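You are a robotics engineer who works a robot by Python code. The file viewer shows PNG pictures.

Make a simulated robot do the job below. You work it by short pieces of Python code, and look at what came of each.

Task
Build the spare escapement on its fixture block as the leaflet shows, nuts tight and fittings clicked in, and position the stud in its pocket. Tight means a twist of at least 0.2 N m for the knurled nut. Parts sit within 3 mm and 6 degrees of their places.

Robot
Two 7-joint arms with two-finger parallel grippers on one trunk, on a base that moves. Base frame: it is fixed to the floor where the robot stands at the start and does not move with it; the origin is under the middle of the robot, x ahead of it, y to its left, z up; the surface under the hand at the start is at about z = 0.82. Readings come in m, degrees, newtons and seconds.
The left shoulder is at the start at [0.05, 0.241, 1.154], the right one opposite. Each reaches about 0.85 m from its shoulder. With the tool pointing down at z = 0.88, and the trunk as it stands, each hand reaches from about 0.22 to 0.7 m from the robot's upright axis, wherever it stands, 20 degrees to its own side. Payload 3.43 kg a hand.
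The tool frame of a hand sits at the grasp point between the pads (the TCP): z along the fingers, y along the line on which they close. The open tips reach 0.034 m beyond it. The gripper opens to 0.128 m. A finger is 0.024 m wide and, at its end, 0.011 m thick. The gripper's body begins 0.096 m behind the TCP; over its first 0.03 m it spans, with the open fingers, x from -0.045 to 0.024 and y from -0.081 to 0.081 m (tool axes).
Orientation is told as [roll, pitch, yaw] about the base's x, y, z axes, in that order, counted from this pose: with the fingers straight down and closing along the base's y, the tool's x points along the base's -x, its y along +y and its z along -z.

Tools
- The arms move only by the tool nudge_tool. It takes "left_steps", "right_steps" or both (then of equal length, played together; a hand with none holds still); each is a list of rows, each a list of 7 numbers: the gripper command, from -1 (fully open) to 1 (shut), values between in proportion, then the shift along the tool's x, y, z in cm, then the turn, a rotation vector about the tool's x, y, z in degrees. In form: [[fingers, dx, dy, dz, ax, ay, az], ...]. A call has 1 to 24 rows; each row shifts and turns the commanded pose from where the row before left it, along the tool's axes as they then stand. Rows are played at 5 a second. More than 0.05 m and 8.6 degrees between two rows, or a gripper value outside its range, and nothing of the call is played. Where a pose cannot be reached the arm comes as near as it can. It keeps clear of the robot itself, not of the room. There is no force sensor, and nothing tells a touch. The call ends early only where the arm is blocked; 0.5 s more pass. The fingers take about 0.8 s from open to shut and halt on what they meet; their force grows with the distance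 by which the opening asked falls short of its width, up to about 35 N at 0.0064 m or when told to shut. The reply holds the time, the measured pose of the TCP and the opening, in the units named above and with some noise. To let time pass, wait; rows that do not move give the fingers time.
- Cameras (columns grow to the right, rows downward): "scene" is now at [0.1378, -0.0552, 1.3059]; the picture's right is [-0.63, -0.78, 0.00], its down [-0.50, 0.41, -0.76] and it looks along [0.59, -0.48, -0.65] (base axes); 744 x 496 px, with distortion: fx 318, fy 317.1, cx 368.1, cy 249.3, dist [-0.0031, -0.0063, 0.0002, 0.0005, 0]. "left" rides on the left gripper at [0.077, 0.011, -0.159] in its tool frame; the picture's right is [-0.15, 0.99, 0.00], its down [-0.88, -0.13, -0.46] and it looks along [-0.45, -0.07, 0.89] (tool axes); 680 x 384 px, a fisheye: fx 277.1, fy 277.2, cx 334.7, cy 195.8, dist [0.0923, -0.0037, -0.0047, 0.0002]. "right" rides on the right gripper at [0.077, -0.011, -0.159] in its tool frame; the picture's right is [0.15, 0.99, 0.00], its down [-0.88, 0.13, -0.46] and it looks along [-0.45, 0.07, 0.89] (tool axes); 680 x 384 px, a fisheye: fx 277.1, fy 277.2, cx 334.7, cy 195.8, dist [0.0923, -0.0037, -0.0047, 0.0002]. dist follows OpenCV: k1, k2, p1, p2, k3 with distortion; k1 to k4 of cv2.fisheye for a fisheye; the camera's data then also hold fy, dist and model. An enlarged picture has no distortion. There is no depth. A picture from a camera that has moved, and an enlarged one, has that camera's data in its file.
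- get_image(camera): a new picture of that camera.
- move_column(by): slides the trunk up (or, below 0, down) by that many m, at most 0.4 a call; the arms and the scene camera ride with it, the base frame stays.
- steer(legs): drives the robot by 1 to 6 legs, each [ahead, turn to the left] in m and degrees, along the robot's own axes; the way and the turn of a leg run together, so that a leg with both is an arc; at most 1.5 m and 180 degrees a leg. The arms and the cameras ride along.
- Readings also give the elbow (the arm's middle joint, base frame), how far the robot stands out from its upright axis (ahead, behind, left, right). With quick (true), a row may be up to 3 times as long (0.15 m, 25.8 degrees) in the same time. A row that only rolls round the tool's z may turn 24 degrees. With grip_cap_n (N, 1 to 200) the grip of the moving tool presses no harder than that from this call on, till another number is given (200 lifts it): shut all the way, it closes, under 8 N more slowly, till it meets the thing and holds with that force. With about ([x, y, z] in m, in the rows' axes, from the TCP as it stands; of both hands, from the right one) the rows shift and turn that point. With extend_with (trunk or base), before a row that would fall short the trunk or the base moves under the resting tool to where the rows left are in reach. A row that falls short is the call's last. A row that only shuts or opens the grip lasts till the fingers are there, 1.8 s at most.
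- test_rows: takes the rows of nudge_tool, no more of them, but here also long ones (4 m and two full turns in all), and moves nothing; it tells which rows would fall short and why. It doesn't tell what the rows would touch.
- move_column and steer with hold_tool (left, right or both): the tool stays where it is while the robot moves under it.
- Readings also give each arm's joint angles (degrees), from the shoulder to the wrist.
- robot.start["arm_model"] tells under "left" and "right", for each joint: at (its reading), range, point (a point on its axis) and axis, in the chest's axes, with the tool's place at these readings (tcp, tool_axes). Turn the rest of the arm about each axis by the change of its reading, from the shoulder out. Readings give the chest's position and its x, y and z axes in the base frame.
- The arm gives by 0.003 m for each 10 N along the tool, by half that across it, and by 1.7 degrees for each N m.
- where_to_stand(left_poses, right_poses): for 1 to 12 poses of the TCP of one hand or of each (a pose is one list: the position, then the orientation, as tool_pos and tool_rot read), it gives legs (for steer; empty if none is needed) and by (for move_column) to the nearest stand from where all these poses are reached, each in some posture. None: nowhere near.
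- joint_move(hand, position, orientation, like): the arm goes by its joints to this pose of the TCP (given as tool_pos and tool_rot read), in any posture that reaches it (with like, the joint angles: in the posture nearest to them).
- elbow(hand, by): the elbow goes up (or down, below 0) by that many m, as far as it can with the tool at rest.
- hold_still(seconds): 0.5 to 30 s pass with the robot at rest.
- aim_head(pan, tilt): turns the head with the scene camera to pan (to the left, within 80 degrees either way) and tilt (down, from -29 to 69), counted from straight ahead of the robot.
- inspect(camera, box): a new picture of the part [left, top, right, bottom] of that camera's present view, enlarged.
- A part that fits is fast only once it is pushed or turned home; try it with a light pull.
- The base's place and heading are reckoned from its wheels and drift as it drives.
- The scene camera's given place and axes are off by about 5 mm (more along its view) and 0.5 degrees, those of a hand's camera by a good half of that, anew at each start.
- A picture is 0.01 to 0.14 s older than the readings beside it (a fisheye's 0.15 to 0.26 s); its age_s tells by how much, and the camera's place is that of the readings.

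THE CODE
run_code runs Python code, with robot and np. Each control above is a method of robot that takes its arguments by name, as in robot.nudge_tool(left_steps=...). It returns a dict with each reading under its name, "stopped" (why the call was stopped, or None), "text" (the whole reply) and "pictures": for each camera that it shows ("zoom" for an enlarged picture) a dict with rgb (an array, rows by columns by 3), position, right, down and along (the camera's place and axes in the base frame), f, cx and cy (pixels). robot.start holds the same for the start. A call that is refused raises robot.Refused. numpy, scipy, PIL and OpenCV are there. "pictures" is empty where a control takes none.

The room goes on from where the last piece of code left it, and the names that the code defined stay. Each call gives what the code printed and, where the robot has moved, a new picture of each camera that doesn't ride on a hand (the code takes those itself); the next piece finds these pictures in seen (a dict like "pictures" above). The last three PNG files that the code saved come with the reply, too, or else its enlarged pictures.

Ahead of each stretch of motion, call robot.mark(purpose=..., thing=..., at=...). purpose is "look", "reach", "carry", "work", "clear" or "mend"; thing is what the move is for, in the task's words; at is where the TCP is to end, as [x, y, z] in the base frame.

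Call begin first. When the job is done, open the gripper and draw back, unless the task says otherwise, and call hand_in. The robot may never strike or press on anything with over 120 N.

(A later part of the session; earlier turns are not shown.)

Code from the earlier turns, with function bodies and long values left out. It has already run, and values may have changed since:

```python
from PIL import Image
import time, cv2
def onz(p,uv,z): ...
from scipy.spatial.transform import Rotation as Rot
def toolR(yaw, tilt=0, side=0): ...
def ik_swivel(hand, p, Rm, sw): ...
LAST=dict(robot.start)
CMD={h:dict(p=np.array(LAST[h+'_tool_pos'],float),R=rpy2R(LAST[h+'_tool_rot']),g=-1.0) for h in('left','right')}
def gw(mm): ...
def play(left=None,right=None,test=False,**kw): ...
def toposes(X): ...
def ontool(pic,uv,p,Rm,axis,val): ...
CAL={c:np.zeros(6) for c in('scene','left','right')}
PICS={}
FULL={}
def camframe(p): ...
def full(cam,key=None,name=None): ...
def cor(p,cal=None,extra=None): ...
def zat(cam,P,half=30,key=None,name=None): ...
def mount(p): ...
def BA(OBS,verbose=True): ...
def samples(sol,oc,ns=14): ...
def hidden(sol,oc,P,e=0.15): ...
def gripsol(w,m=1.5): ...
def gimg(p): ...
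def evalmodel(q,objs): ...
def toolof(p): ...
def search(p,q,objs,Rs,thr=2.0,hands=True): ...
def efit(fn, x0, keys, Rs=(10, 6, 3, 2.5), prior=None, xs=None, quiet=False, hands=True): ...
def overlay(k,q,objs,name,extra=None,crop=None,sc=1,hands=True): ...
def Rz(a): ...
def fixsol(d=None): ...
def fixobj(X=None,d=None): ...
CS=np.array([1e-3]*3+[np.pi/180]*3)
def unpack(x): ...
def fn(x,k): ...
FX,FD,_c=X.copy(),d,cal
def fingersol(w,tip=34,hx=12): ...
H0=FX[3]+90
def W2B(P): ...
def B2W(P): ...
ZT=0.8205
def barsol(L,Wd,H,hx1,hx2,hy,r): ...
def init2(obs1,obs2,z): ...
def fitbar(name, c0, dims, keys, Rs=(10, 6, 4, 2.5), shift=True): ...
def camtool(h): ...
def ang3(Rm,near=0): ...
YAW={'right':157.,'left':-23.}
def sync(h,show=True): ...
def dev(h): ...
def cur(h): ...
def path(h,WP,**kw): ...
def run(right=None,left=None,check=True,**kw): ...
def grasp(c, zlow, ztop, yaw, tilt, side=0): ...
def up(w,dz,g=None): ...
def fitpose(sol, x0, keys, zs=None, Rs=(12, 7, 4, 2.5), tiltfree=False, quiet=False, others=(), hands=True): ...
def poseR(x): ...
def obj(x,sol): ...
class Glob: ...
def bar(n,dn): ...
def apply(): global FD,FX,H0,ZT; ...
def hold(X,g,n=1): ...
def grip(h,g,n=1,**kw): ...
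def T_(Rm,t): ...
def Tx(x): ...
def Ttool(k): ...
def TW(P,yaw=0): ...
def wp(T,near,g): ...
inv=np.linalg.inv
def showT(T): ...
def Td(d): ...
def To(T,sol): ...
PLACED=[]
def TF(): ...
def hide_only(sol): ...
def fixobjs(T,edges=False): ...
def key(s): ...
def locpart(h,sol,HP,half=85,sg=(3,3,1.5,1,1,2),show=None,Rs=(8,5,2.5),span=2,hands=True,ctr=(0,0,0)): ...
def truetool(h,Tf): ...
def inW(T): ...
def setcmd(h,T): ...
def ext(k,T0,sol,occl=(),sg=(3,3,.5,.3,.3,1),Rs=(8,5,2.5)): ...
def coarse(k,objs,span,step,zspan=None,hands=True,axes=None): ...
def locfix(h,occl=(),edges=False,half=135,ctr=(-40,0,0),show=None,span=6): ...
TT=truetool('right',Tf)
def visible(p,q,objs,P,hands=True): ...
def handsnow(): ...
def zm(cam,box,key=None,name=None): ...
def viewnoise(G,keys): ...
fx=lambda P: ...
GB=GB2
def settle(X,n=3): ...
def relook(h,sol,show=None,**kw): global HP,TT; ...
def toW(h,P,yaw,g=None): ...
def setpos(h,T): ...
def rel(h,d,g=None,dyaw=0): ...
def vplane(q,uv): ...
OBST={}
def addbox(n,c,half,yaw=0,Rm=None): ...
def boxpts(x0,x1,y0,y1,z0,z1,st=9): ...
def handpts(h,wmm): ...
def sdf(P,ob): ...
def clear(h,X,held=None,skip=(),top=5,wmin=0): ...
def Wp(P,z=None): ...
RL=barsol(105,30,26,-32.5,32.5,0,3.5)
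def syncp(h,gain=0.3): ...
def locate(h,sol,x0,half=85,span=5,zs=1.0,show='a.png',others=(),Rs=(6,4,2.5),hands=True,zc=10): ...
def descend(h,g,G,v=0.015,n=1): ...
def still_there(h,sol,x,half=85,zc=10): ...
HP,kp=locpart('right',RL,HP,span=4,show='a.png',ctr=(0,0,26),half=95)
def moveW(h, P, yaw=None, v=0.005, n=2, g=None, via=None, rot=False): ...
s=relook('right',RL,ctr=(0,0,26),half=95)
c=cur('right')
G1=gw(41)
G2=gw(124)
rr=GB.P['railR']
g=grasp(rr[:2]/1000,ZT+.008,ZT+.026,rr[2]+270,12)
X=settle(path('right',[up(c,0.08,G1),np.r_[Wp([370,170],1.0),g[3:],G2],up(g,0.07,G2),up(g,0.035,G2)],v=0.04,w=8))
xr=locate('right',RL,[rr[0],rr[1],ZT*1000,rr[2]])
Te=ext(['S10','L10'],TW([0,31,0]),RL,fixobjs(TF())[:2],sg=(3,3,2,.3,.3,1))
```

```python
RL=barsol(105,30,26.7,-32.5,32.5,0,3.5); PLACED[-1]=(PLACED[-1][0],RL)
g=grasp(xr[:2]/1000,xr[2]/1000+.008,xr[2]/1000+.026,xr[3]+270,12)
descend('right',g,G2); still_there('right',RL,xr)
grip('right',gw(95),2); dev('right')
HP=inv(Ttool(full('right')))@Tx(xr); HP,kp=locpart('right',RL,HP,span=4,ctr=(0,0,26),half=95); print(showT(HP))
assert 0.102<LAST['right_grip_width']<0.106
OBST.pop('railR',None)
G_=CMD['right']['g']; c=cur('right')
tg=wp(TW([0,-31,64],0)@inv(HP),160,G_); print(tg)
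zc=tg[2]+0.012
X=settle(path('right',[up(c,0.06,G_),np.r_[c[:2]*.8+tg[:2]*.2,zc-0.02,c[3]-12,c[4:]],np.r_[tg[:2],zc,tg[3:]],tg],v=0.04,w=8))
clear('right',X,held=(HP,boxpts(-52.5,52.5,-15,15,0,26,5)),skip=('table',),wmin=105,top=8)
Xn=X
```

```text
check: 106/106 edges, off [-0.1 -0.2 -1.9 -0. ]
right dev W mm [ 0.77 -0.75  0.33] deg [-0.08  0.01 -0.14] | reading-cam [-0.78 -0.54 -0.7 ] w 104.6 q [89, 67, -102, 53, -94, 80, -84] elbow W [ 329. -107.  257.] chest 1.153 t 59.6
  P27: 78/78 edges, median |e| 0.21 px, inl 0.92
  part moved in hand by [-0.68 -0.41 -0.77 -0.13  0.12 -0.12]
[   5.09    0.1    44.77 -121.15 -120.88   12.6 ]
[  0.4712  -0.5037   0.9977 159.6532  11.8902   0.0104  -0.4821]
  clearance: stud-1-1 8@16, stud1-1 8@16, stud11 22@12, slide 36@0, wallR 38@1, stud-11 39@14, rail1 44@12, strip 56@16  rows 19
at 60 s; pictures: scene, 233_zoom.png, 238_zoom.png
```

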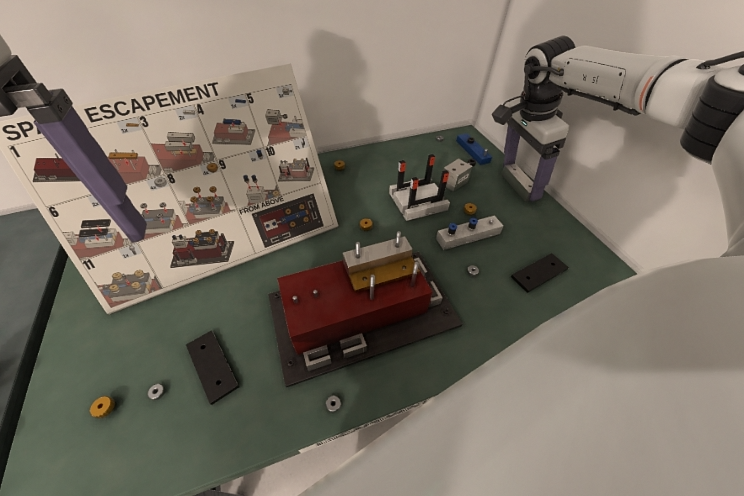

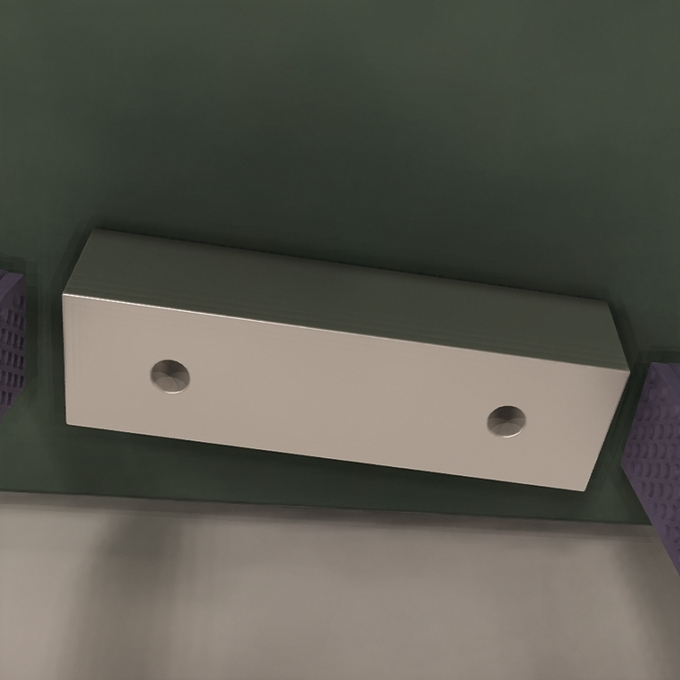

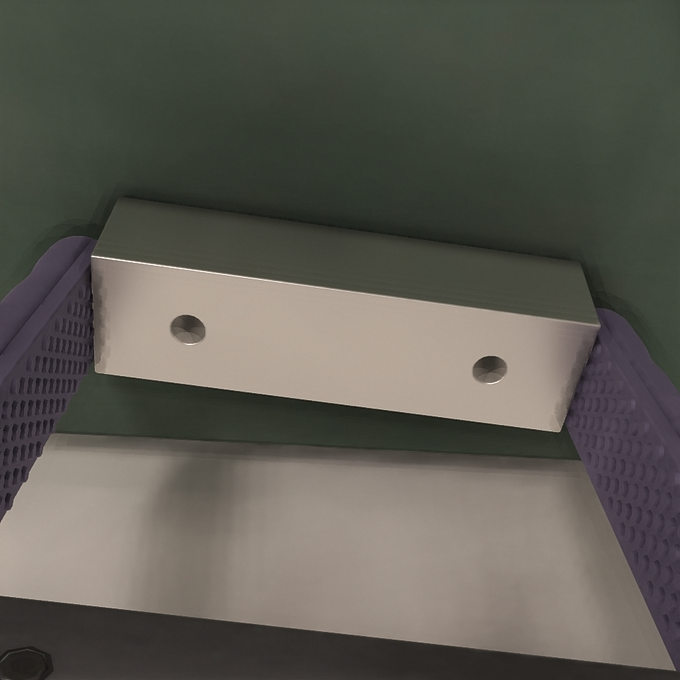

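```python
def nop(): Image.new('RGB',(8,8)).save('n.png')
robot.mark(purpose='carry',thing='second guide rail',at=wp(TW([0,-31,0],0)@inv(HP),160,G_)[:3].tolist())
run(right=Xn); dev('right')
EDGES=False
s=relook('right',RL,show='a.png',ctr=(0,0,26),half=95)
zat('scene',W2B([0,-31,60]),50,'S11'); zat('left',W2B([0,-31,60]),57,'L11'); Te=ext(['S11','L11'],TT@HP,RL,fixobjs(TF()),sg=(3,3,3,1,1,1)); print('outside',inW(Te))
```

```text
right dev W mm [-2.05  2.15  0.82] deg [-0.13 -0.37 -0.04] | reading-cam [ 0.33 -0.64 -0.79] w 104.6 q [106, 54, -94, 118, -66, 97, 77] elbow W [282. -66. 317.] chest 1.153 t 63.5
  P28: 72/78 edges, median |e| 0.24 px, inl 0.85
  part moved in hand by [ 0.05  0.27 -0.09  0.07 -0.05  0.03]
  F29: 163/167 edges, median |e| 0.15 px, inl 0.97
  fixture seen off by [-1.89  0.75  0.74 -0.04  0.08  0.13]
part in W [  0.02 -29.47  63.99  -0.02  -0.5   -0.13]
  S11: 67/71 edges, median |e| 0.28 px, inl 0.99
  L11: 32/37 edges, median |e| 0.53 px, inl 0.66
outside [ -0.86 -29.45  65.43  -0.11   0.35   0.54]
at 64 s; pictures: scene, a.png
```

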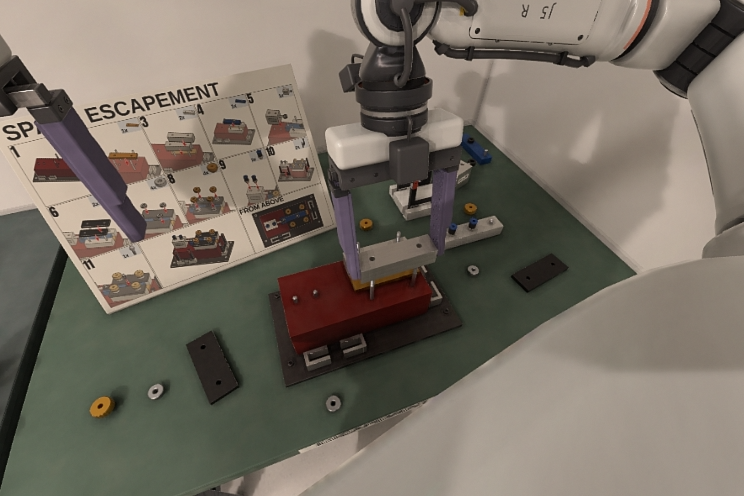

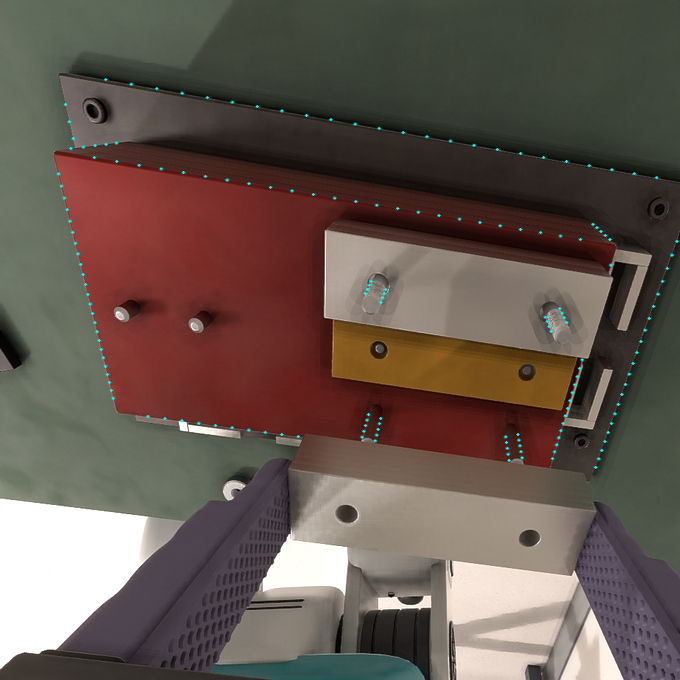

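```python
moveW('right',[0.2,-31,58.5],0)
s=relook('right',RL,ctr=(0,0,26),half=95)
if np.hypot(s[0],s[1]+31)<1.3:
    moveW('right',[0.1,-31+0.3*(s[1]+31),51],0,v=0.004,via=[[0.1,-31+0.3*(s[1]+31),57]])
    s=relook('right',RL,ctr=(0,0,26),half=95); dev('right')
    if s[2]<52.3 and abs(s[4])<1.2:
        moveW('right',[0,-31+0.5*(s[1]+31),-0.5],None,v=0.011,via=[[0,-31+0.5*(s[1]+31),6]])
        s=relook('right',RL,ctr=(0,0,26),half=95); dev('right')
zat('scene',W2B([0,-31,20]),50,name='a.png')
```

```text
true minus cmd W [-0.38  1.33  0.06] [-0.09 -0.45 -0.16]
  P30: 73/78 edges, median |e| 0.27 px, inl 0.86
  part moved in hand by [-0.02  0.03  0.09 -0.01  0.11 -0.05]
  F31: 160/163 edges, median |e| 0.21 px, inl 0.98
  fixture seen off by [-2.21  0.74 -0.48 -0.09 -0.02 -0.04]
part in W [  0.81 -30.9   58.07  -0.01  -0.44  -0.1 ]
  true minus cmd W [ 0.59  0.06 -0.52] [-0.07 -0.5  -0.08]
  P32: 74/78 edges, median |e| 0.81 px, inl 0.73
  part moved in hand by [ 0.02 -0.32  0.42 -0.98 -0.3   0.17]
  F33: 155/158 edges, median |e| 0.20 px, inl 0.97
  fixture seen off by [-2.14  0.57 -2.17 -0.05  0.01  0.02]
part in W [ -0.37 -31.55  52.14  -1.01  -0.67   0.07]
right dev W mm [-2.54  0.41 -1.43] deg [-0.14 -0.42 -0.06] | reading-cam [1.23 0.18 1.27] w 104.6 q [104, 54, -95, 119, -68, 95, 78] elbow W [283. -67. 310.] chest 1.153 t 65.5
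  true minus cmd W [-0.43 -0.24  0.71] [-0.09 -0.44 -0.09]
  P34: 71/78 edges, median |e| 0.26 px, inl 0.83
  part moved in hand by [-0.01  0.4  -0.33  0.97  0.67 -0.41]
  F35: 119/123 edges, median |e| 0.39 px, inl 0.98
  fixture seen off by [-0.83  0.38  0.55 -0.18  0.21 -0.01]
part in W [ -0.15 -32.05  -0.32  -0.05   0.29  -0.29]
right dev W mm [-0.59 -0.65  1.15] deg [-0.28  0.07 -0.03] | reading-cam [-0.67 -1.36  0.11] w 104.6 q [100, 55, -99, 120, -74, 89, 76] elbow W [287. -66. 295.] chest 1.152 t 67.2
at 67 s; pictures: scene, a.png
```

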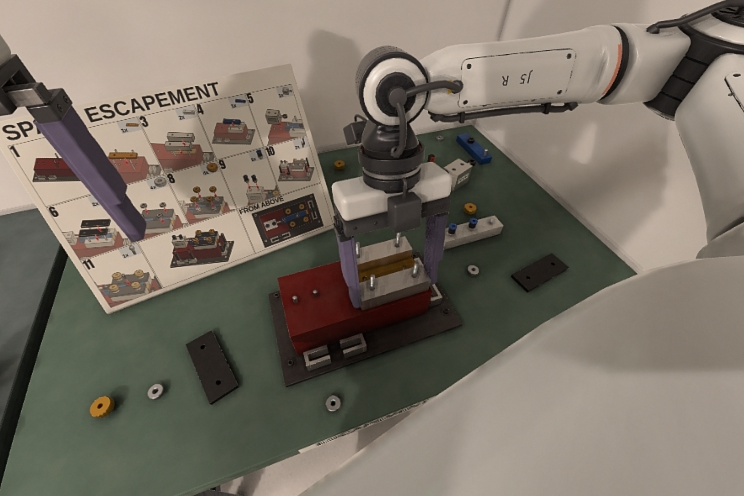

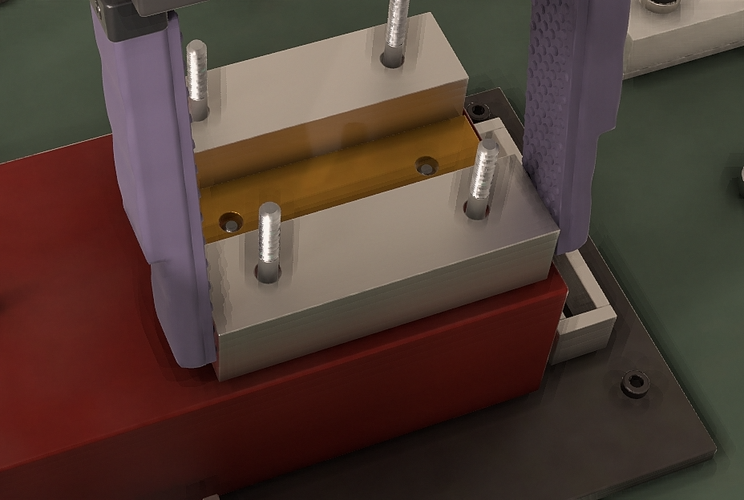

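```python
def slidesol(L=120,Wd=30,H=18,xb=15,rb=9,hb=8,rh=3.3,xp=-52,rp=3,hp=17):
    return [('box',-L/2,L/2,-Wd/2,Wd/2,0,H,'tv'),('cyl',xb,0,H,H+hb,rb,'tv'),('circ',xb,0,H+hb,rh),('cyl',xp,0,H,H+hp,rp,'v'),('circ',xp,0,H+hp,rp)]
print(B2W(onz(cor('Rb2'),[(385,348)],ZT+.026)),B2W(onz(cor('Rb2'),[(447,600)],ZT+.035)),B2W(onz(cor('Rb2'),[(283,211),(390,188),(466,622)],ZT+.018)))
G3=Glob()
for c_ in CAL: G3.add(c_,CAL[c_]/CS,.01)
p0=W2B([392,345,0]); G3.add('sl',[p0[0]*1000,p0[1]*1000,H0]); G3.add('D',[120,30,18,14,9,8,3.3,-52,3,17],[2,.1,2,5,2,3,1,5,.3,4])
ks=['Rb2','R2b','S2b','S4g','S6g','S7g']
G3.see(ks,lambda P:(Rz(P['sl'][2]),np.r_[P['sl'][:2]/1000,ZT],slidesol(*P['D'])))
for k in ks:
    c_=PICS[k]['cam']; G3.add('v%s%.1f'%(c_,PICS[k]['t']),np.zeros(6),([2,2,3] if k=='Rb2' else [.7]*3 if c_!='scene' else [.3]*3)+[.05]*3)
G3.solve(Rs=(12,10,6,4,3,2.5)); G3.show('sl','D'); print(B2W(np.r_[G3.P['sl'][:2]/1000,ZT]),G3.P['sl'][2]-H0)
overlay('Rb2',*G3.fn(G3.x(),'Rb2'),'a.png',crop=(200,150,520,680))
zm('scene',[425,140,500,205],'S12','b.png')
```

```text
[[391.4581 363.5457 -43.4656]] [[389.7764 297.6689 -34.4656]] [[376.095  404.4036 -51.4656]
 [405.9285 404.2477 -51.4656]
 [405.8209 285.0677 -51.4656]]
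Rb2:119/0.34 R2b:152/0.23 S2b:128/0.39 S4g:78/0.34 S6g:121/0.27 S7g:108/0.33
sl [682.87, -998.14, -20.14] sd [0.69, 1.18, 0.11]
D [119.54, 30.13, 18.22, 15.31, 6.18, 8.52, 6.01, -47.82, 3.9, 15.45] sd [0.3, 0.09, 0.88, 0.12, 0.09, 0.15, 0.12, 0.16, 0.05, 0.15]
[390.7161 342.7787 -69.4656] 0.07691378875901478
at 67 s; pictures: a.png, b.png
```

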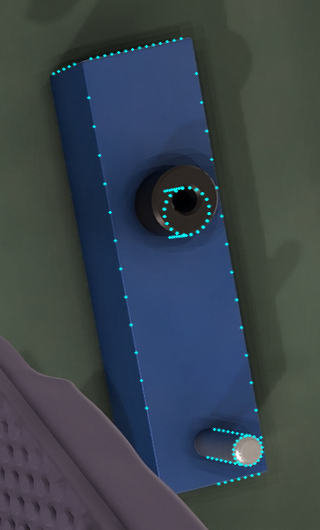

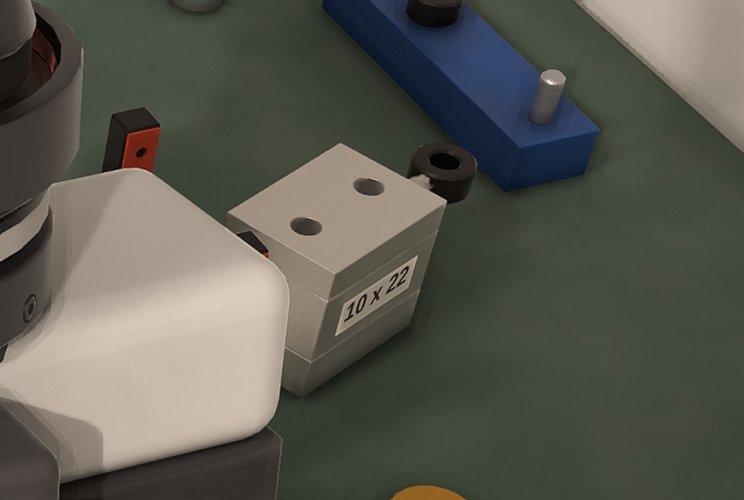

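```python
G3.P['D']=np.array([120,30,18,19.8,9.5,8.5,3.3,-47.8,3.9,15.5]); G3.mu['D']=G3.P['D'].copy()
G3.solve(Rs=(8,6,4,3,2.5)); G3.show('sl','D')
im1=overlay('Rb2',*G3.fn(G3.x(),'Rb2'),None,crop=(200,150,520,680))
q=cor('S12'); print(B2W(onz(q,[(227,214),(341,143),(447,200),(333,274),(306,226),(369,186)],ZT+.047)).round(1))
def cylsol(x0=-27,x1=27,Wd=40,H=47,hx=15,hr=4.5,ex=56,ez=37,er=10,eh=4.6,et=8):
    return [('box',x0,x1,-Wd/2,Wd/2,0,H,'tv'),('circ',-hx,0,H,hr),('circ',hx,0,H,hr),('cyl',ex,0,ez-et,ez,er,'tv'),('circ',ex,0,ez,eh)]
p0=W2B([276.7,241,0]); G4=Glob()
for c_ in CAL: G4.add(c_,CAL[c_]/CS,.01)
G4.add('cy',[p0[0]*1000,p0[1]*1000,FX[3]+23]); G4.add('D',[-26,26,40,46.5,15,4.5,56.3,37,10,4.6,8],[5,5,5,3,.3,1,3,3,2,1,2])
ks=['R2b','S2b','S4g','S6g','S7g','S12']
G4.see(ks,lambda P:(Rz(P['cy'][2]),np.r_[P['cy'][:2]/1000,ZT],cylsol(*P['D'])))
for k in ks:
    c_=PICS[k]['cam']; G4.add('v%s%.1f'%(c_,PICS[k]['t']),np.zeros(6),([.7]*3 if c_!='scene' else [.3]*3)+[.05]*3)
G4.solve(Rs=(14,10,6,4,3,2.5)); G4.show('cy','D'); print(B2W(np.r_[G4.P['cy'][:2]/1000,ZT]),G4.P['cy'][2]-FX[3])
im2=overlay('S12',*G4.fn(G4.x(),'S12'),None,crop=(200,0,620,500))
Image.fromarray(np.hstack([im1[:500],im2])).save('a.png')
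```

```text
Rb2:141/0.29 R2b:159/0.19 S2b:124/0.30 S4g:90/0.19 S6g:127/0.23 S7g:99/0.24
sl [683.08, -998.35, -20.03] sd [0.69, 1.18, 0.1]
D [119.58, 30.1, 18.03, 18.42, 8.74, 8.45, 3.27, -47.82, 3.93, 15.42] sd [0.3, 0.09, 0.88, 0.1, 0.07, 0.13, 0.08, 0.16, 0.05, 0.15]
[[243.  247.5 -22.5]
 [293.4 268.2 -22.5]
 [308.2 232.2 -22.5]
 [257.9 211.8 -22.5]
 [262.1 234.6 -22.5]
 [289.9 246.  -22.5]]
R2b:161/0.17 S2b:159/0.14 S4g:161/0.14 S6g:160/0.17 S7g:161/0.20 S12:118/0.23
cy [626.83, -855.71, -88.06] sd [0.7, 1.17, 0.12]
D [-27.1, 27.04, 39.79, 46.48, 14.95, 4.42, 57.14, 36.4, 9.78, 4.48, 8.0] sd [0.16, 0.14, 0.14, 0.99, 0.09, 0.06, 0.3, 1.04, 0.07, 0.08, 2.0]
[276.4305 240.9647 -69.4656] 22.158424713574988
at 67 s; pictures: a.png
```

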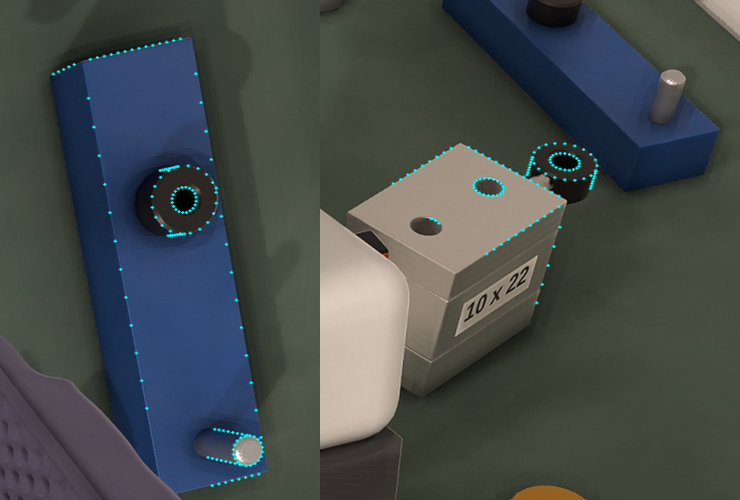

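```python
G5=Glob()
for c_ in CAL: G5.add(c_,CAL[c_]/CS,.01)
G5.add('dw',[-138.6,-108.6,0,11,3],[2,2,1,.5,.3])
ks=['R8b','S8f','L8f','R2f','S2f','L2f','F22','F20','F29','F31','F18']
G5.see(ks,lambda P:To(TF(),fixsol()+[('cyl',P['dw'][0],P['dw'][2],1,P['dw'][3],P['dw'][4],'v'),('cyl',P['dw'][1],P['dw'][2],1,P['dw'][3],P['dw'][4],'v'),('circ',P['dw'][0],P['dw'][2],P['dw'][3],P['dw'][4]),('circ',P['dw'][1],P['dw'][2],P['dw'][3],P['dw'][4])]))
for k in ks:
    c_=PICS[k]['cam']; G5.add('v%s%.1f'%(c_,PICS[k]['t']),np.zeros(6),([1.5]*3 if c_!='scene' else [.3]*3)+[.08]*3)
G5.solve(Rs=(8,6,4,3,2.5)); G5.show('dw')
def postures(h,w,sws=(60,75,90,105,120)):
    Rc=np.array(LAST['chest axes']).T; o=np.array(LAST['chest position']); out=[]
    for sw in sws:
        for q,E in ik_swivel(h,Rc.T@(w[:3]-o),Rc.T@toolR(*w[3:6]),sw):
            if q[1]<90 and q[5]>0: print('   sw',sw,q.round(0).astype(int).tolist(),'elbow',B2W(Rc@E+o).round(0))
SD=G3.P['D']; SL=slidesol(120,30,18,18.4,8.8,8.5,3.3,-47.9,3.95,15.5); sl=G3.P['sl']; xs=np.array([sl[0],sl[1],ZT*1000,sl[2]])
for yaw,tilt in((160,-22),(340,22)):
    g=grasp((Tx(xs)@[-.049,0,0,1])[:2],ZT+.002,ZT+.018,yaw,tilt); print('pick',g); postures('right',g)
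    H_=inv(T_(toolR(*g[3:6]),g[:3]))@Tx(xs); tg=wp(TW([-18.6,0,8])@inv(H_),yaw-90,0); print('place',tg); postures('right',tg)
nop()
```

```text
R8b:153/0.37 S8f:277/0.25 L8f:254/0.18 R2f:284/0.31 S2f:308/0.24 L2f:314/0.18 F22:218/0.30 F20:217/0.31 F29:243/0.23 F31:240/0.25 F18:215/0.28
dw [-138.48, -108.46, 0.08, 11.69, 2.89] sd [0.07, 0.07, 0.05, 0.12, 0.03]
pick [  0.6287  -0.9785   0.8574 160.     -22.       0.    ]
   sw 60 [59, 56, -37, 38, -115, 71, -16] elbow [299. -89. 185.]
   sw 75 [66, 60, -57, 38, -101, 66, -14] elbow [307. -91. 204.]
   sw 90 [75, 61, -79, 38, -87, 62, -14] elbow [311. -90. 225.]
   sw 105 [85, 61, -102, 38, -73, 57, -15] elbow [310. -87. 245.]
   sw 120 [94, 60, -124, 38, -57, 52, -17] elbow [304. -80. 264.]
place [  0.5227  -0.4413   0.9348  69.8073 -22.      -0.       0.    ]
pick [  0.6287  -0.9785   0.8574 340.      22.       0.    ]
   sw 60 [59, 56, -37, 38, -115, 71, 164] elbow [299. -89. 185.]
   sw 75 [66, 60, -57, 38, -101, 66, 166] elbow [307. -91. 204.]
   sw 90 [75, 61, -79, 38, -87, 62, 166] elbow [311. -90. 225.]
   sw 105 [85, 61, -102, 38, -73, 57, 165] elbow [310. -87. 245.]
   sw 120 [94, 60, -124, 38, -57, 52, 163] elbow [304. -80. 264.]
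place [  0.5227  -0.4413   0.9348 249.8073  22.       0.       0.    ]
   sw 90 [90, 25, -90, 107, -88, 112, 5] elbow [136.   3. 264.]
   sw 105 [103, 23, -104, 107, -80, 100, 3] elbow [130.  -2. 325.]
   sw 120 [115, 19, -118, 107, -71, 88, 0] elbow [112. -17. 381.]
at 67 s; pictures: n.png
```

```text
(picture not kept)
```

```python
PLACED.append((inv(TF())@TW([0,-31,0]),RL)); addbox('rail2',[0,-31,13],[52.5,15,13])
addbox('cyl',[276.4,241,-46],[27,20,24],22.2); addbox('eye',[329.3,262.5,-38],[10,10,6],22.2); addbox('slide',[390.8,343,-60.5],[15,60,9]); addbox('slidepin',[390.8,295,-44],[4,4,8])
c=cur('right'); G1=gw(116); G2=gw(46)
robot.mark(purpose='clear',thing='second guide rail',at=up(c,0.07)[:3].tolist())
grip('right',G1,1)
g=grasp((Tx(xs)@[-.0495,0,0,1])[:2],ZT+.002,ZT+.018,xs[3],22)
X=settle(path('right',[up(c,0.085,G1),np.r_[Wp([215,120],1.01),85,16,0,gw(70)],np.r_[Wp([375,265],0.97),g[3]+12,22,0,G2],up(g,0.07,G2),up(g,0.045,G2)],v=0.04,w=8.2))
clear('right',X,skip=('table',),top=9)
robot.mark(purpose='reach',thing='slide',at=g[:3].tolist())
run(right=X); dev('right')
xs=locate('right',SL,xs,zs=1.0)
zat('scene',W2B([0,0,15]),45,'S13'); zat('left',W2B([0,0,15]),57,'L13')
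Tr2=ext(['S13','L13'],TW([0,-31,0]),RL,fixobjs(TF())[:3],sg=(3,3,2,.3,.3,1)); print('front rail',inW(Tr2))
Tr1=ext(['S13','L13'],TW([0,31,0]),RL,fixobjs(TF())[:2]+fixobjs(TF())[3:],sg=(3,3,2,.3,.3,1)); print('rear rail',inW(Tr1))
```

```text
clearance: rail2 5@1, block 8@0, strip 9@0, wallR 17@25, stud1-1 22@1, stud-1-1 23@0, slidepin 24@26, eye 26@26, slide 30@26  rows 29
right dev W mm [ 1.47 -1.37 -0.98] deg [-0.33  0.1  -0.27] | reading-cam [-1.1  -1.    1.42] w 46.7 q [92, 64, -103, 41, -77, 62, 168] elbow W [318. -94. 260.] chest 1.154 t 74.9
  O36: 158/161 edges, median |e| 0.34 px, inl 0.79
  found [ 684.28 -999.65  818.63  -20.21] off [ 1.21 -1.3  -0.71 -0.18]
  S13: 96/97 edges, median |e| 0.25 px, inl 0.89
  L13: 95/96 edges, median |e| 0.30 px, inl 0.87
front rail [ -0.29 -31.49   0.01   0.08   0.03   0.06]
  S13: 95/96 edges, median |e| 0.39 px, inl 0.89
  L13: 95/95 edges, median |e| 0.46 px, inl 0.89
rear rail [-0.59 30.39  0.13  0.04  0.1  -0.09]
at 75 s; pictures: scene, a.png
```

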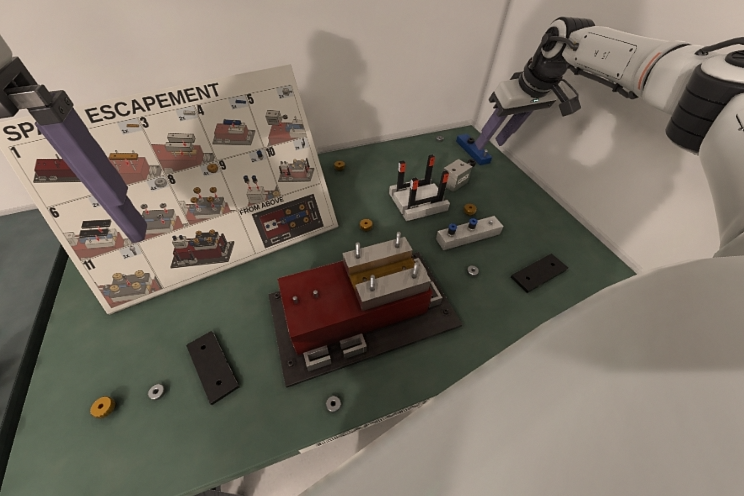

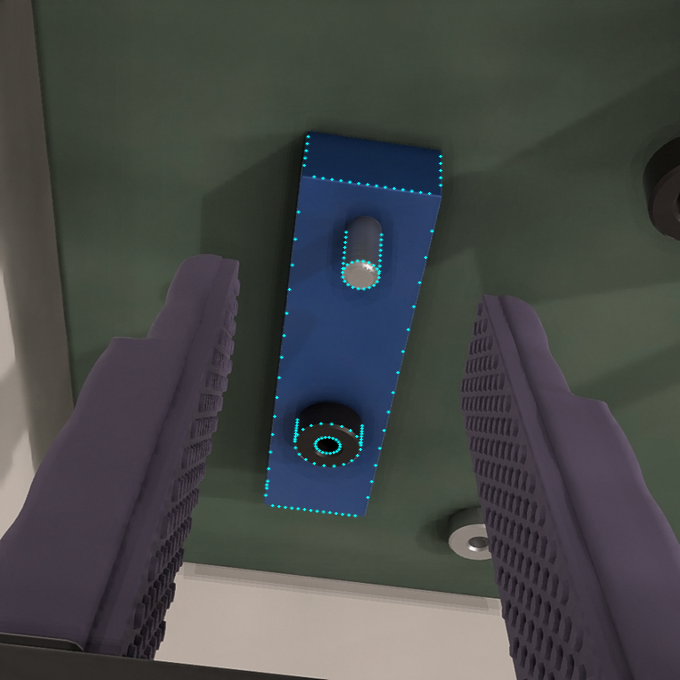

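```python
G3.see(['O36'],G3.views['Rb2'][0]); G3.add('vright%.1f'%PICS['O36']['t'],np.zeros(6),[1.2]*3+[.06]*3)
G3.P['D']=np.array([120,30,18,18.4,9.3,8.5,3.3,-47.8,3.95,15.5]); G3.mu['D']=G3.P['D'].copy(); G3.sg['D'][2]=.3
G3.solve(Rs=(5,4,3,2.5)); G3.show('sl','D')
SL=slidesol(*G3.P['D'])
xs=locate('right',SL,xs,zs=2,show=None)
g=grasp((Tx(xs)@[-.0495,0,0,1])[:2],xs[2]/1000+.002,xs[2]/1000+.018,xs[3],22)
descend('right',g,G2); still_there('right',SL,xs)
grip('right',gw(20),2); dev('right')
HP=inv(Ttool(full('right')))@Tx(xs); HP,kp=locpart('right',SL,HP,span=4,ctr=(-10,0,18),half=85,show='a.png',sg=(3,3,2,.5,.3,1)); print(showT(HP))
print('pad corners in slide frame',((inv(HP)@np.array([[12,0,34,1000],[-12,0,34,1000]]).T/1000)[:3].T*1000).round(1))
```

```text
Rb2:141/0.31 R2b:159/0.17 S2b:123/0.32 S4g:90/0.18 S6g:128/0.26 S7g:98/0.29 O36:159/0.35
sl [683.1, -998.5, -20.08] sd [0.46, 0.62, 0.07]
D [119.5, 30.19, 18.01, 18.42, 8.74, 8.41, 3.26, -47.78, 3.94, 15.46] sd [0.2, 0.08, 0.28, 0.1, 0.05, 0.11, 0.07, 0.12, 0.04, 0.12]
  O37: 160/160 edges, median |e| 0.35 px, inl 0.88
  found [ 683.57 -999.35  819.4   -20.14] off [-0.71  0.3   0.77  0.07]
  check: 159/159 edges, off [-2.   1.5 -0.3  0. ]
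right dev W mm [-1.47 -0.69  0.33] deg [-0.11 -0.02 -0.19] | reading-cam [-0.28  0.91  1.35] w 30.4 q [85, 61, -102, 38, -73, 57, 166] elbow W [310. -84. 246.] chest 1.154 t 77.3
  P39: 141/141 edges, median |e| 0.29 px, inl 0.94
  part moved in hand by [-2.01  1.21  1.15  0.08  0.15 -0.31]
[ -39.14   -0.11   55.71    0.24 -158.06    0.05]
pad corners in slide frame [[-55.5  -0.    1. ]
 [-33.3   0.   10. ]]
at 77 s; pictures: scene, a.png
```

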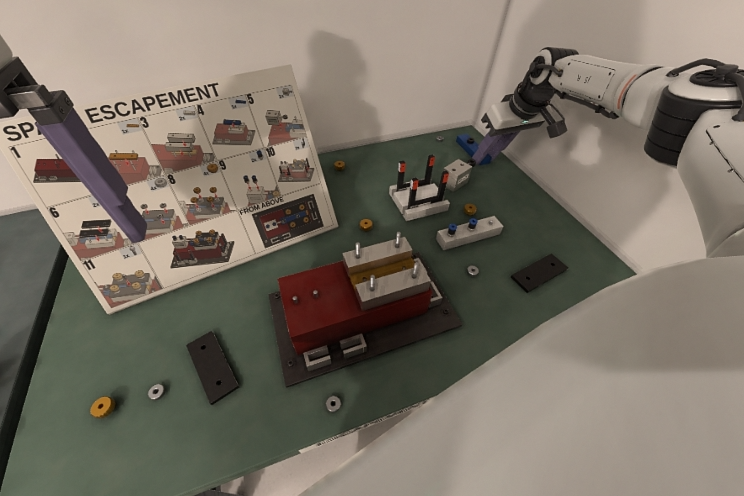

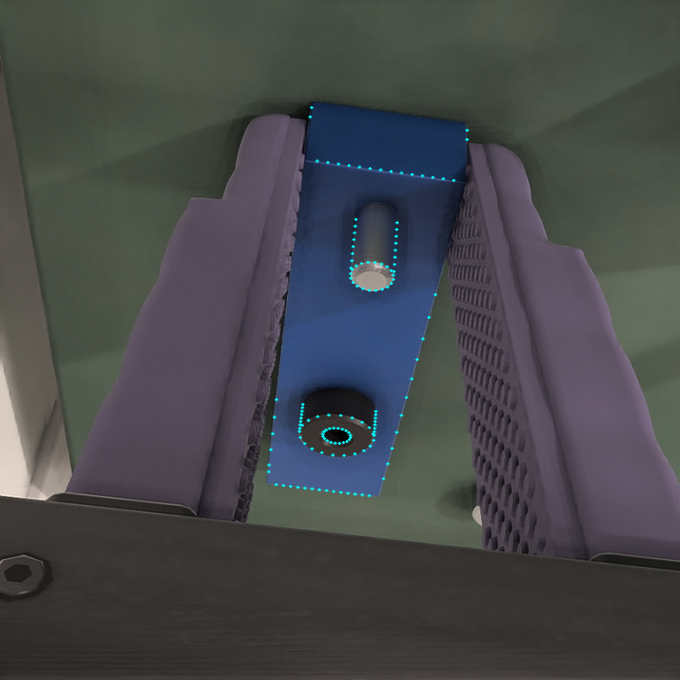

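```python
robot.mark(purpose='mend',thing='grip on the slide, too near the rails',at=rel('right',[0,-4.5,0])[:3].tolist())
grip('right',gw(36),1)
run(right=path('right',[rel('right',[0.3,-4.5,0.5])],v=0.003,smooth=0.05))
grip('right',gw(20),2); dev('right')
HP0=HP.copy(); HP=HP@Td([4.5,0,-.5,0,0,0]); HP,kp=locpart('right',SL,HP,span=3,ctr=(-10,0,18),half=85,show='a.png',sg=(3,3,2,.5,.3,1)); print(showT(HP))
print('pad corners in slide frame',((inv(HP)@np.array([[12,0,34,1000],[-12,0,34,1000]]).T/1000)[:3].T*1000).round(1))
for n in('slide','slidepin'): OBST.pop(n,None)
G_=CMD['right']['g']; c=cur('right')
tg=wp(TW([-18.6,-0.55,36])@inv(HP),250,G_); print(tg)
zc=tg[2]+0.04
X=settle(path('right',[np.r_[Wp([378,262],c[2]+0.05),c[3]+4,c[4:]],np.r_[Wp([300,190],1.0),c[3]+45,c[4:]],np.r_[Wp([200,90],1.01),c[3]+120,c[4:]],np.r_[Wp([20,15],1.01),tg[3]-35,tg[4:]],np.r_[tg[:2],zc,tg[3:]],tg],v=0.04,w=8.2))
X=settle(path('right',[up(c,0.02,G_),np.r_[Wp([378,262],c[2]+0.06),c[3]+5,c[4:]],np.r_[Wp([300,190],1.0),c[3]+45,c[4:]],np.r_[Wp([200,90],1.01),c[3]+120,c[4:]],np.r_[Wp([0,12],1.01),tg[3]-30,tg[4:]],np.r_[tg[:2],zc,tg[3:]],tg],v=0.04,w=8.2))
clear('right',X,held=(HP,np.vstack([boxpts(-60,60,-15,15,0,18,5)])),skip=('table',),wmin=30,top=9); Xn=X
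print(play(right=toposes(X),test=True))
```

```text
right dev W mm [-0.05 -1.    1.2 ] deg [-0.07 -0.08 -0.25] | reading-cam [-1.33  0.43 -0.22] w 30.4 q [85, 63, -102, 41, -74, 56, 167] elbow W [317. -95. 245.] chest 1.154 t 80.1
  P40: 122/125 edges, median |e| 0.36 px, inl 0.97
  part moved in hand by [ 0.56  0.36 -0.26  0.22  0.08  0.33]
[ -43.55    0.24   58.31   -0.16 -157.98    0.44]
pad corners in slide frame [[-60.6  -0.1   1.7]
 [-38.4  -0.1  10.7]]
[  0.5238  -0.437    0.9625 249.7265  22.0169  -0.3079   0.688 ]
  clearance: rail2 10@37, rail1 10@37, stud1-1 12@36, stud-1-1 12@36, stud11 14@37, stud-11 14@37, wallR 16@0, eye 20@2, strip 28@37  rows 40
test: every row is in reach
True
at 80 s; pictures: scene, a.png
```

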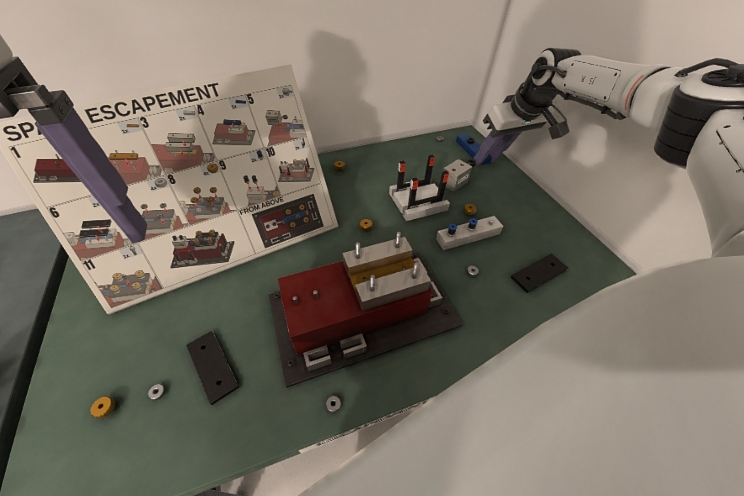

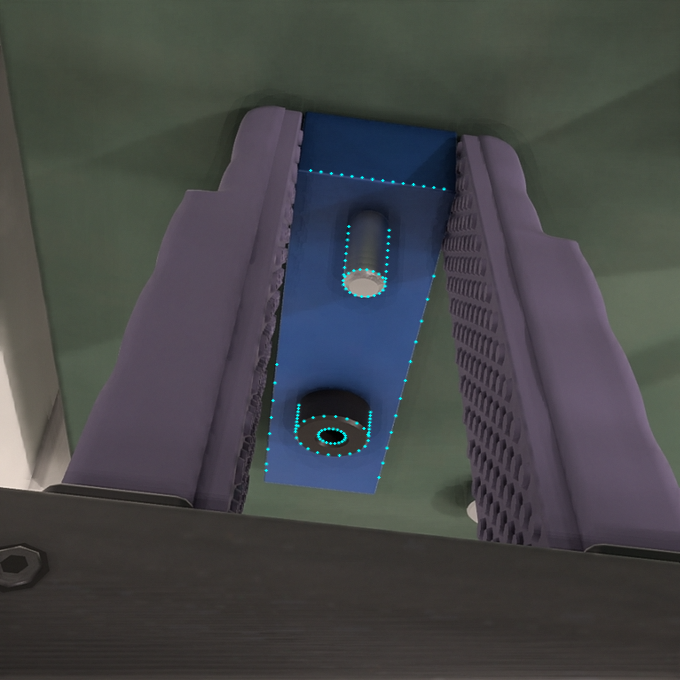

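```python
print(B2W(CMD['left']['p']))
XL=path('left',[rel('left',[-75,0,-50])],n=14)
clear('left',XL)
robot.mark(purpose='carry',thing='slide',at=wp(TW([-18.6,-0.55,8])@inv(HP),250,G_)[:3].tolist())
run(right=Xn,left=XL); dev('right'); dev('left')
EDGES=True
s=relook('right',SL,show='a.png',ctr=(-10,0,18),half=85,sg=(3,3,2,.5,1.5,1),span=3)
zat('scene',W2B([-20,0,45]),50,'S14'); zat('left',W2B([-20,0,45]),57,'L14'); Te=ext(['S14','L14'],TT@HP,SL,fixobjs(TF()),sg=(3,3,3,1,1,1)); print('outside',inW(Te))
overlay('S14',cor('S14'),[To(Te,SL)]+fixobjs(TF()),'b.png')
```

```text
[-329.4913   13.8696  212.5604]
  clearance: leaflet 188@14, table 198@14, block 202@4, stud-11 250@0, rail1 252@0  rows 14
right dev W mm [-1.83  1.52 -0.48] deg [-0.19  0.1  -0.08] | reading-cam [-0.22  1.35  0.04] w 30.4 q [110, 21, -108, 105, -73, 98, 1] elbow W [119. -11. 360.] chest 1.153 t 88.8
left dev W mm [-0.78  1.71  0.49] deg [-0.13  0.16 -0.02] | reading-cam [-0.59 -0.48  0.94] w 128.2 q [111, 37, -94, 94, -73, 97, -138] elbow W [-599. -206.  355.] chest 1.153 t 88.8
  P41: 123/126 edges, median |e| 0.30 px, inl 0.88
  part moved in hand by [ 0.38 -0.08 -0.42 -0.18 -0.01  0.03]
  F42: 148/152 edges, median |e| 0.41 px, inl 0.86
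  fixture seen off by [ 0.92 -0.1  -1.46  0.02  0.02  0.04]
part in W [-21.04   0.81  36.44  -0.39   0.07  -0.09]
  S14: 116/117 edges, median |e| 0.26 px, inl 0.97
  L14: 55/57 edges, median |e| 0.28 px, inl 0.96
outside [-18.6    1.2   34.24   0.27  -0.59  -0.6 ]
at 89 s; pictures: scene, a.png, b.png
```

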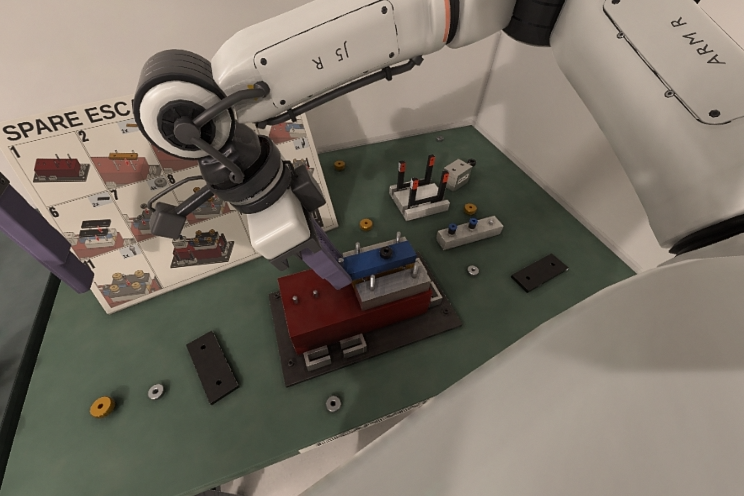

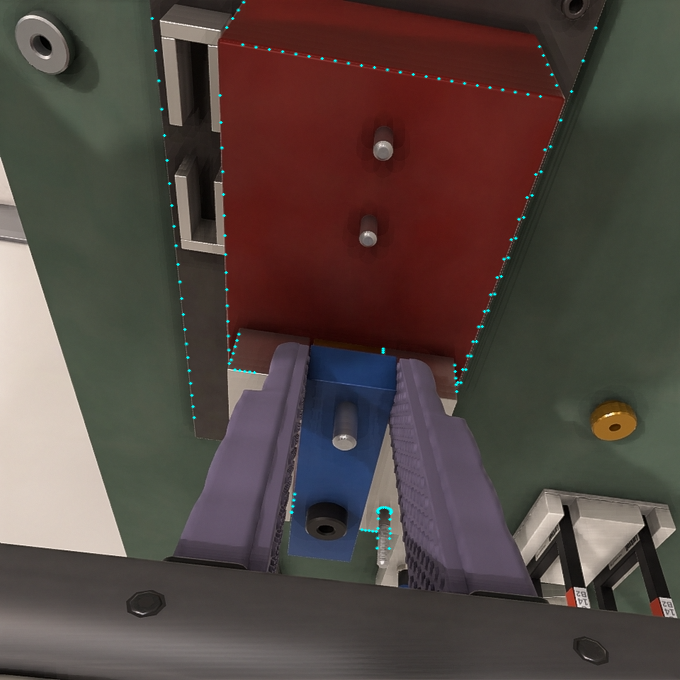

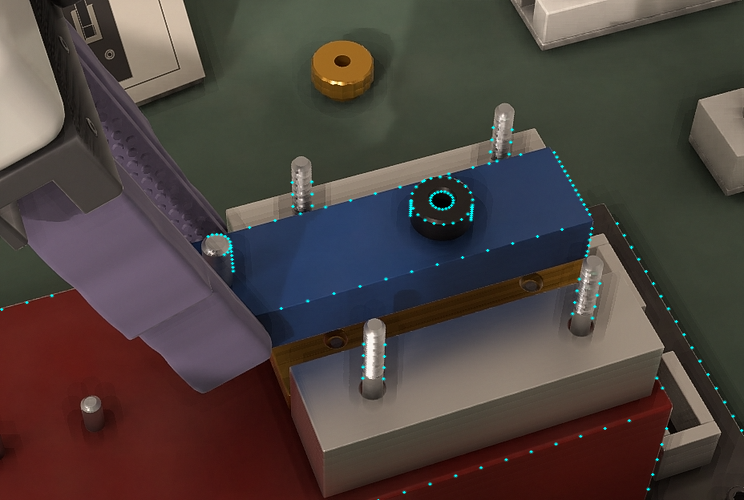

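```python
PLACED[1]=(inv(TF())@TW([-0.5,30.5,0],-0.09),RL); PLACED[2]=(inv(TF())@TW([-0.3,-31.45,0],0.06),RL)
def fix3(h,sol,ctr=(0,0,0),half=85,show=None,sg=(3,3,3,1,1,1),other=True,hs=45,span=2,Rs=(6,4,3,2.5),hands=True,pre=True):
    global HP,TT
    o_='left' if h=='right' else 'right'
    full(h); Tt=Ttool(FULL[h]); kp=key('P'); zat(h,((Tt@HP)@np.r_[np.array(ctr)/1000,1])[:3],half,kp)
    if pre:
        d=coarse(kp,[To(Tt@HP,sol)],span,0.25,0,hands=hands); HP=inv(Tt)@T_(np.eye(3),d)@Tt@HP
    kf=key('F'); zat(h,W2B([-40,0,0]),135,kf); oc=[To(Tt@HP,hide_only(sol))]
    d=coarse(kf,fixobjs(TF(),True)+oc,3,0.5,5)
    T0=T_(np.eye(3),-d)@Tt@HP; c=(T0@np.r_[np.array(ctr)/1000,1])[:3]
    ks=[kp,kf,key('S'),key('S')]; zat('scene',c,hs,ks[2]); zat('scene',W2B([-40,0,0]),75,ks[3])
    if other:
        ks+=[key('L'),key('L')]; zat(o_,c,57,ks[4]); zat(o_,W2B([-40,0,0]),85,ks[5])
    G=Glob()
    for c_ in CAL: G.add(c_,CAL[c_]/CS,.005)
    G.add('p',np.zeros(6),np.array(sg))
    for k in ks:
        c_=PICS[k]['cam']; n='v%s%.1f'%(c_,PICS[k]['t'])
        if n not in G.P: G.add(n,np.r_[-d@FULL[h]['F'][0]*1000,0,0,0] if c_==h else np.zeros(6),[.3]*3+[.03]*3 if c_=='scene' else [1.5]*3+[.08]*3,0)
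    G.see(ks,lambda P:To(T0@Td(P['p']),sol))
    for ob in fixobjs(TF(),True): G.see(ks,lambda P,ob=ob:ob)
    G.solve(Rs=Rs,quiet=True)
    Tp=T0@Td(G.P['p']); e_=G.P['v%s%.1f'%(h,PICS[kp]['t'])]*CS; Rc,o=FULL[h]['F']
    TT=T_(Rc@Rot.from_rotvec(e_[3:]).as_matrix()@Rc.T@Tt[:3,:3],np.zeros(3)); TT[:3,3]=o+Rc@e_[:3]+TT[:3,:3]@Tt[:3,:3].T@(Tt[:3,3]-o)
    Hn=inv(TT)@Tp; print('  in-hand change',showT(inv(HP)@Hn),'sd',G.sd['p'].round(2)); HP=Hn
    fix3.G=G; fix3.ks=ks
    if show:
        ims=[overlay(k,*G.fn(G.x(),k),None) for k in [ks[0],ks[2]]+([ks[4]] if other else [])]
        ims=[cv2.resize(i,None,fx=500/i.shape[0],fy=500/i.shape[0],interpolation=cv2.INTER_AREA) for i in ims]; ims[1]=ims[1][:,120:620]
        Image.fromarray(np.hstack(ims)).save(show)
    s=inW(Tp); print('part in W',s); return s
t0=time.time(); s=fix3('right',SL,ctr=(-10,0,18),show='a.png'); print(time.time()-t0)
```

```text
in-hand change [ 2.1   0.23 -1.32  0.51 -0.27 -0.18] sd [0.09 0.12 0.11 0.25 0.08 0.07]
part in W [-18.85   0.85  34.79   0.17  -0.13  -0.28]
9.843058347702026
at 89 s; pictures: a.png
```

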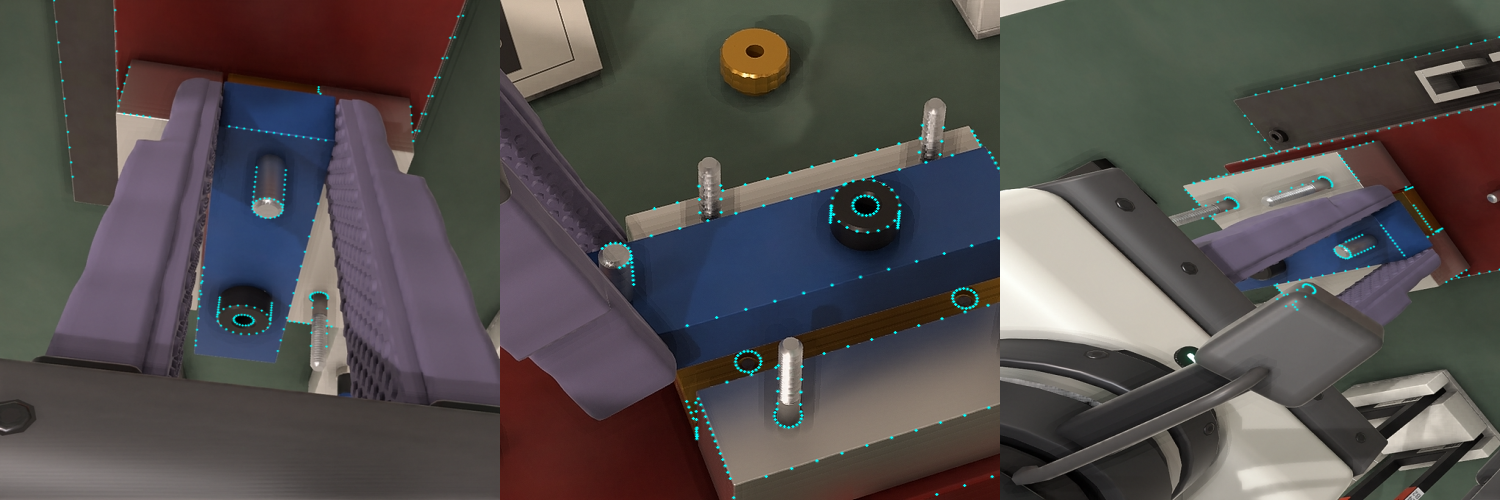

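```python
moveW('right',[-18.6,-0.3,29],None)
s=fix3('right',SL,ctr=(-10,0,18))
if abs(s[1]+.47)+abs(s[5])*0.9<1.1:
    moveW('right',[-18.6,-0.47+0.4*(s[1]+.47),22],None,v=0.004,via=[[-18.6,-0.47+0.4*(s[1]+.47),27.5]])
    s=fix3('right',SL,ctr=(-10,0,18),show='a.png'); dev('right')
else: nop()
```

```text
true minus cmd W [-2.63  1.5   0.68] [-0.15  0.14 -0.13]
  in-hand change [ 0.12  0.03 -0.36 -0.01 -0.    0.04] sd [0.09 0.12 0.11 0.25 0.09 0.07]
part in W [-17.71  -1.45  27.73   0.19  -0.17  -0.26]
at 90 s; pictures: scene, n.png
```

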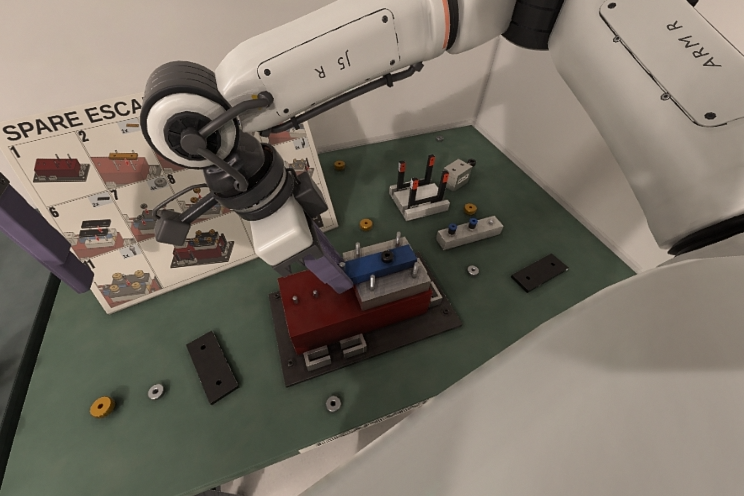

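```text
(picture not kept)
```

```python
moveW('right',[-18.5,-0.55,23.5],None,v=0.002,via=[[-18.5,-0.55,27.6]])
s=fix3('right',SL,ctr=(-10,0,18)); dev('right')
if s[2]<25 and abs(s[4])<0.8:
    moveW('right',[-18.6+0.4*(s[0]+18.6),-0.47+0.4*(s[1]+.47),8.0],None,v=0.005)
    s=fix3('right',SL,ctr=(-10,0,18),show='a.png'); dev('right')
else: s=fix3('right',SL,ctr=(-10,0,18),show='a.png')
```

```text
true minus cmd W [ 0.6  -1.21 -1.16] [-0.12  0.1  -0.16]
  in-hand change [-0.4  -0.02  0.   -0.07 -0.12  0.  ] sd [0.09 0.11 0.11 0.22 0.09 0.07]
part in W [-18.82  -0.71  23.51   0.14  -0.3   -0.28]
right dev W mm [-0.01  1.62 -0.46] deg [-0.07  0.01 -0.1 ] | reading-cam [-1.48 -1.15  0.72] w 30.4 q [109, 21, -109, 105, -74, 96, 2] elbow W [119. -13. 356.] chest 1.153 t 91.0
  true minus cmd W [-0.07 -0.17 -0.21] [-0.11  0.09 -0.18]
  in-hand change [-0.46 -0.1   0.61 -0.03  0.02 -0.08] sd [0.08 0.14 0.12 0.28 0.09 0.08]
part in W [-17.89  -0.96   8.69   0.08  -0.39  -0.41]
right dev W mm [ 0.61 -0.92  0.44] deg [-0.14 -0.08 -0.22] | reading-cam [0.45 1.   0.03] w 30.4 q [108, 21, -110, 105, -76, 95, 2] elbow W [117.  -4. 352.] chest 1.153 t 92.3
at 92 s; pictures: scene, a.png
```

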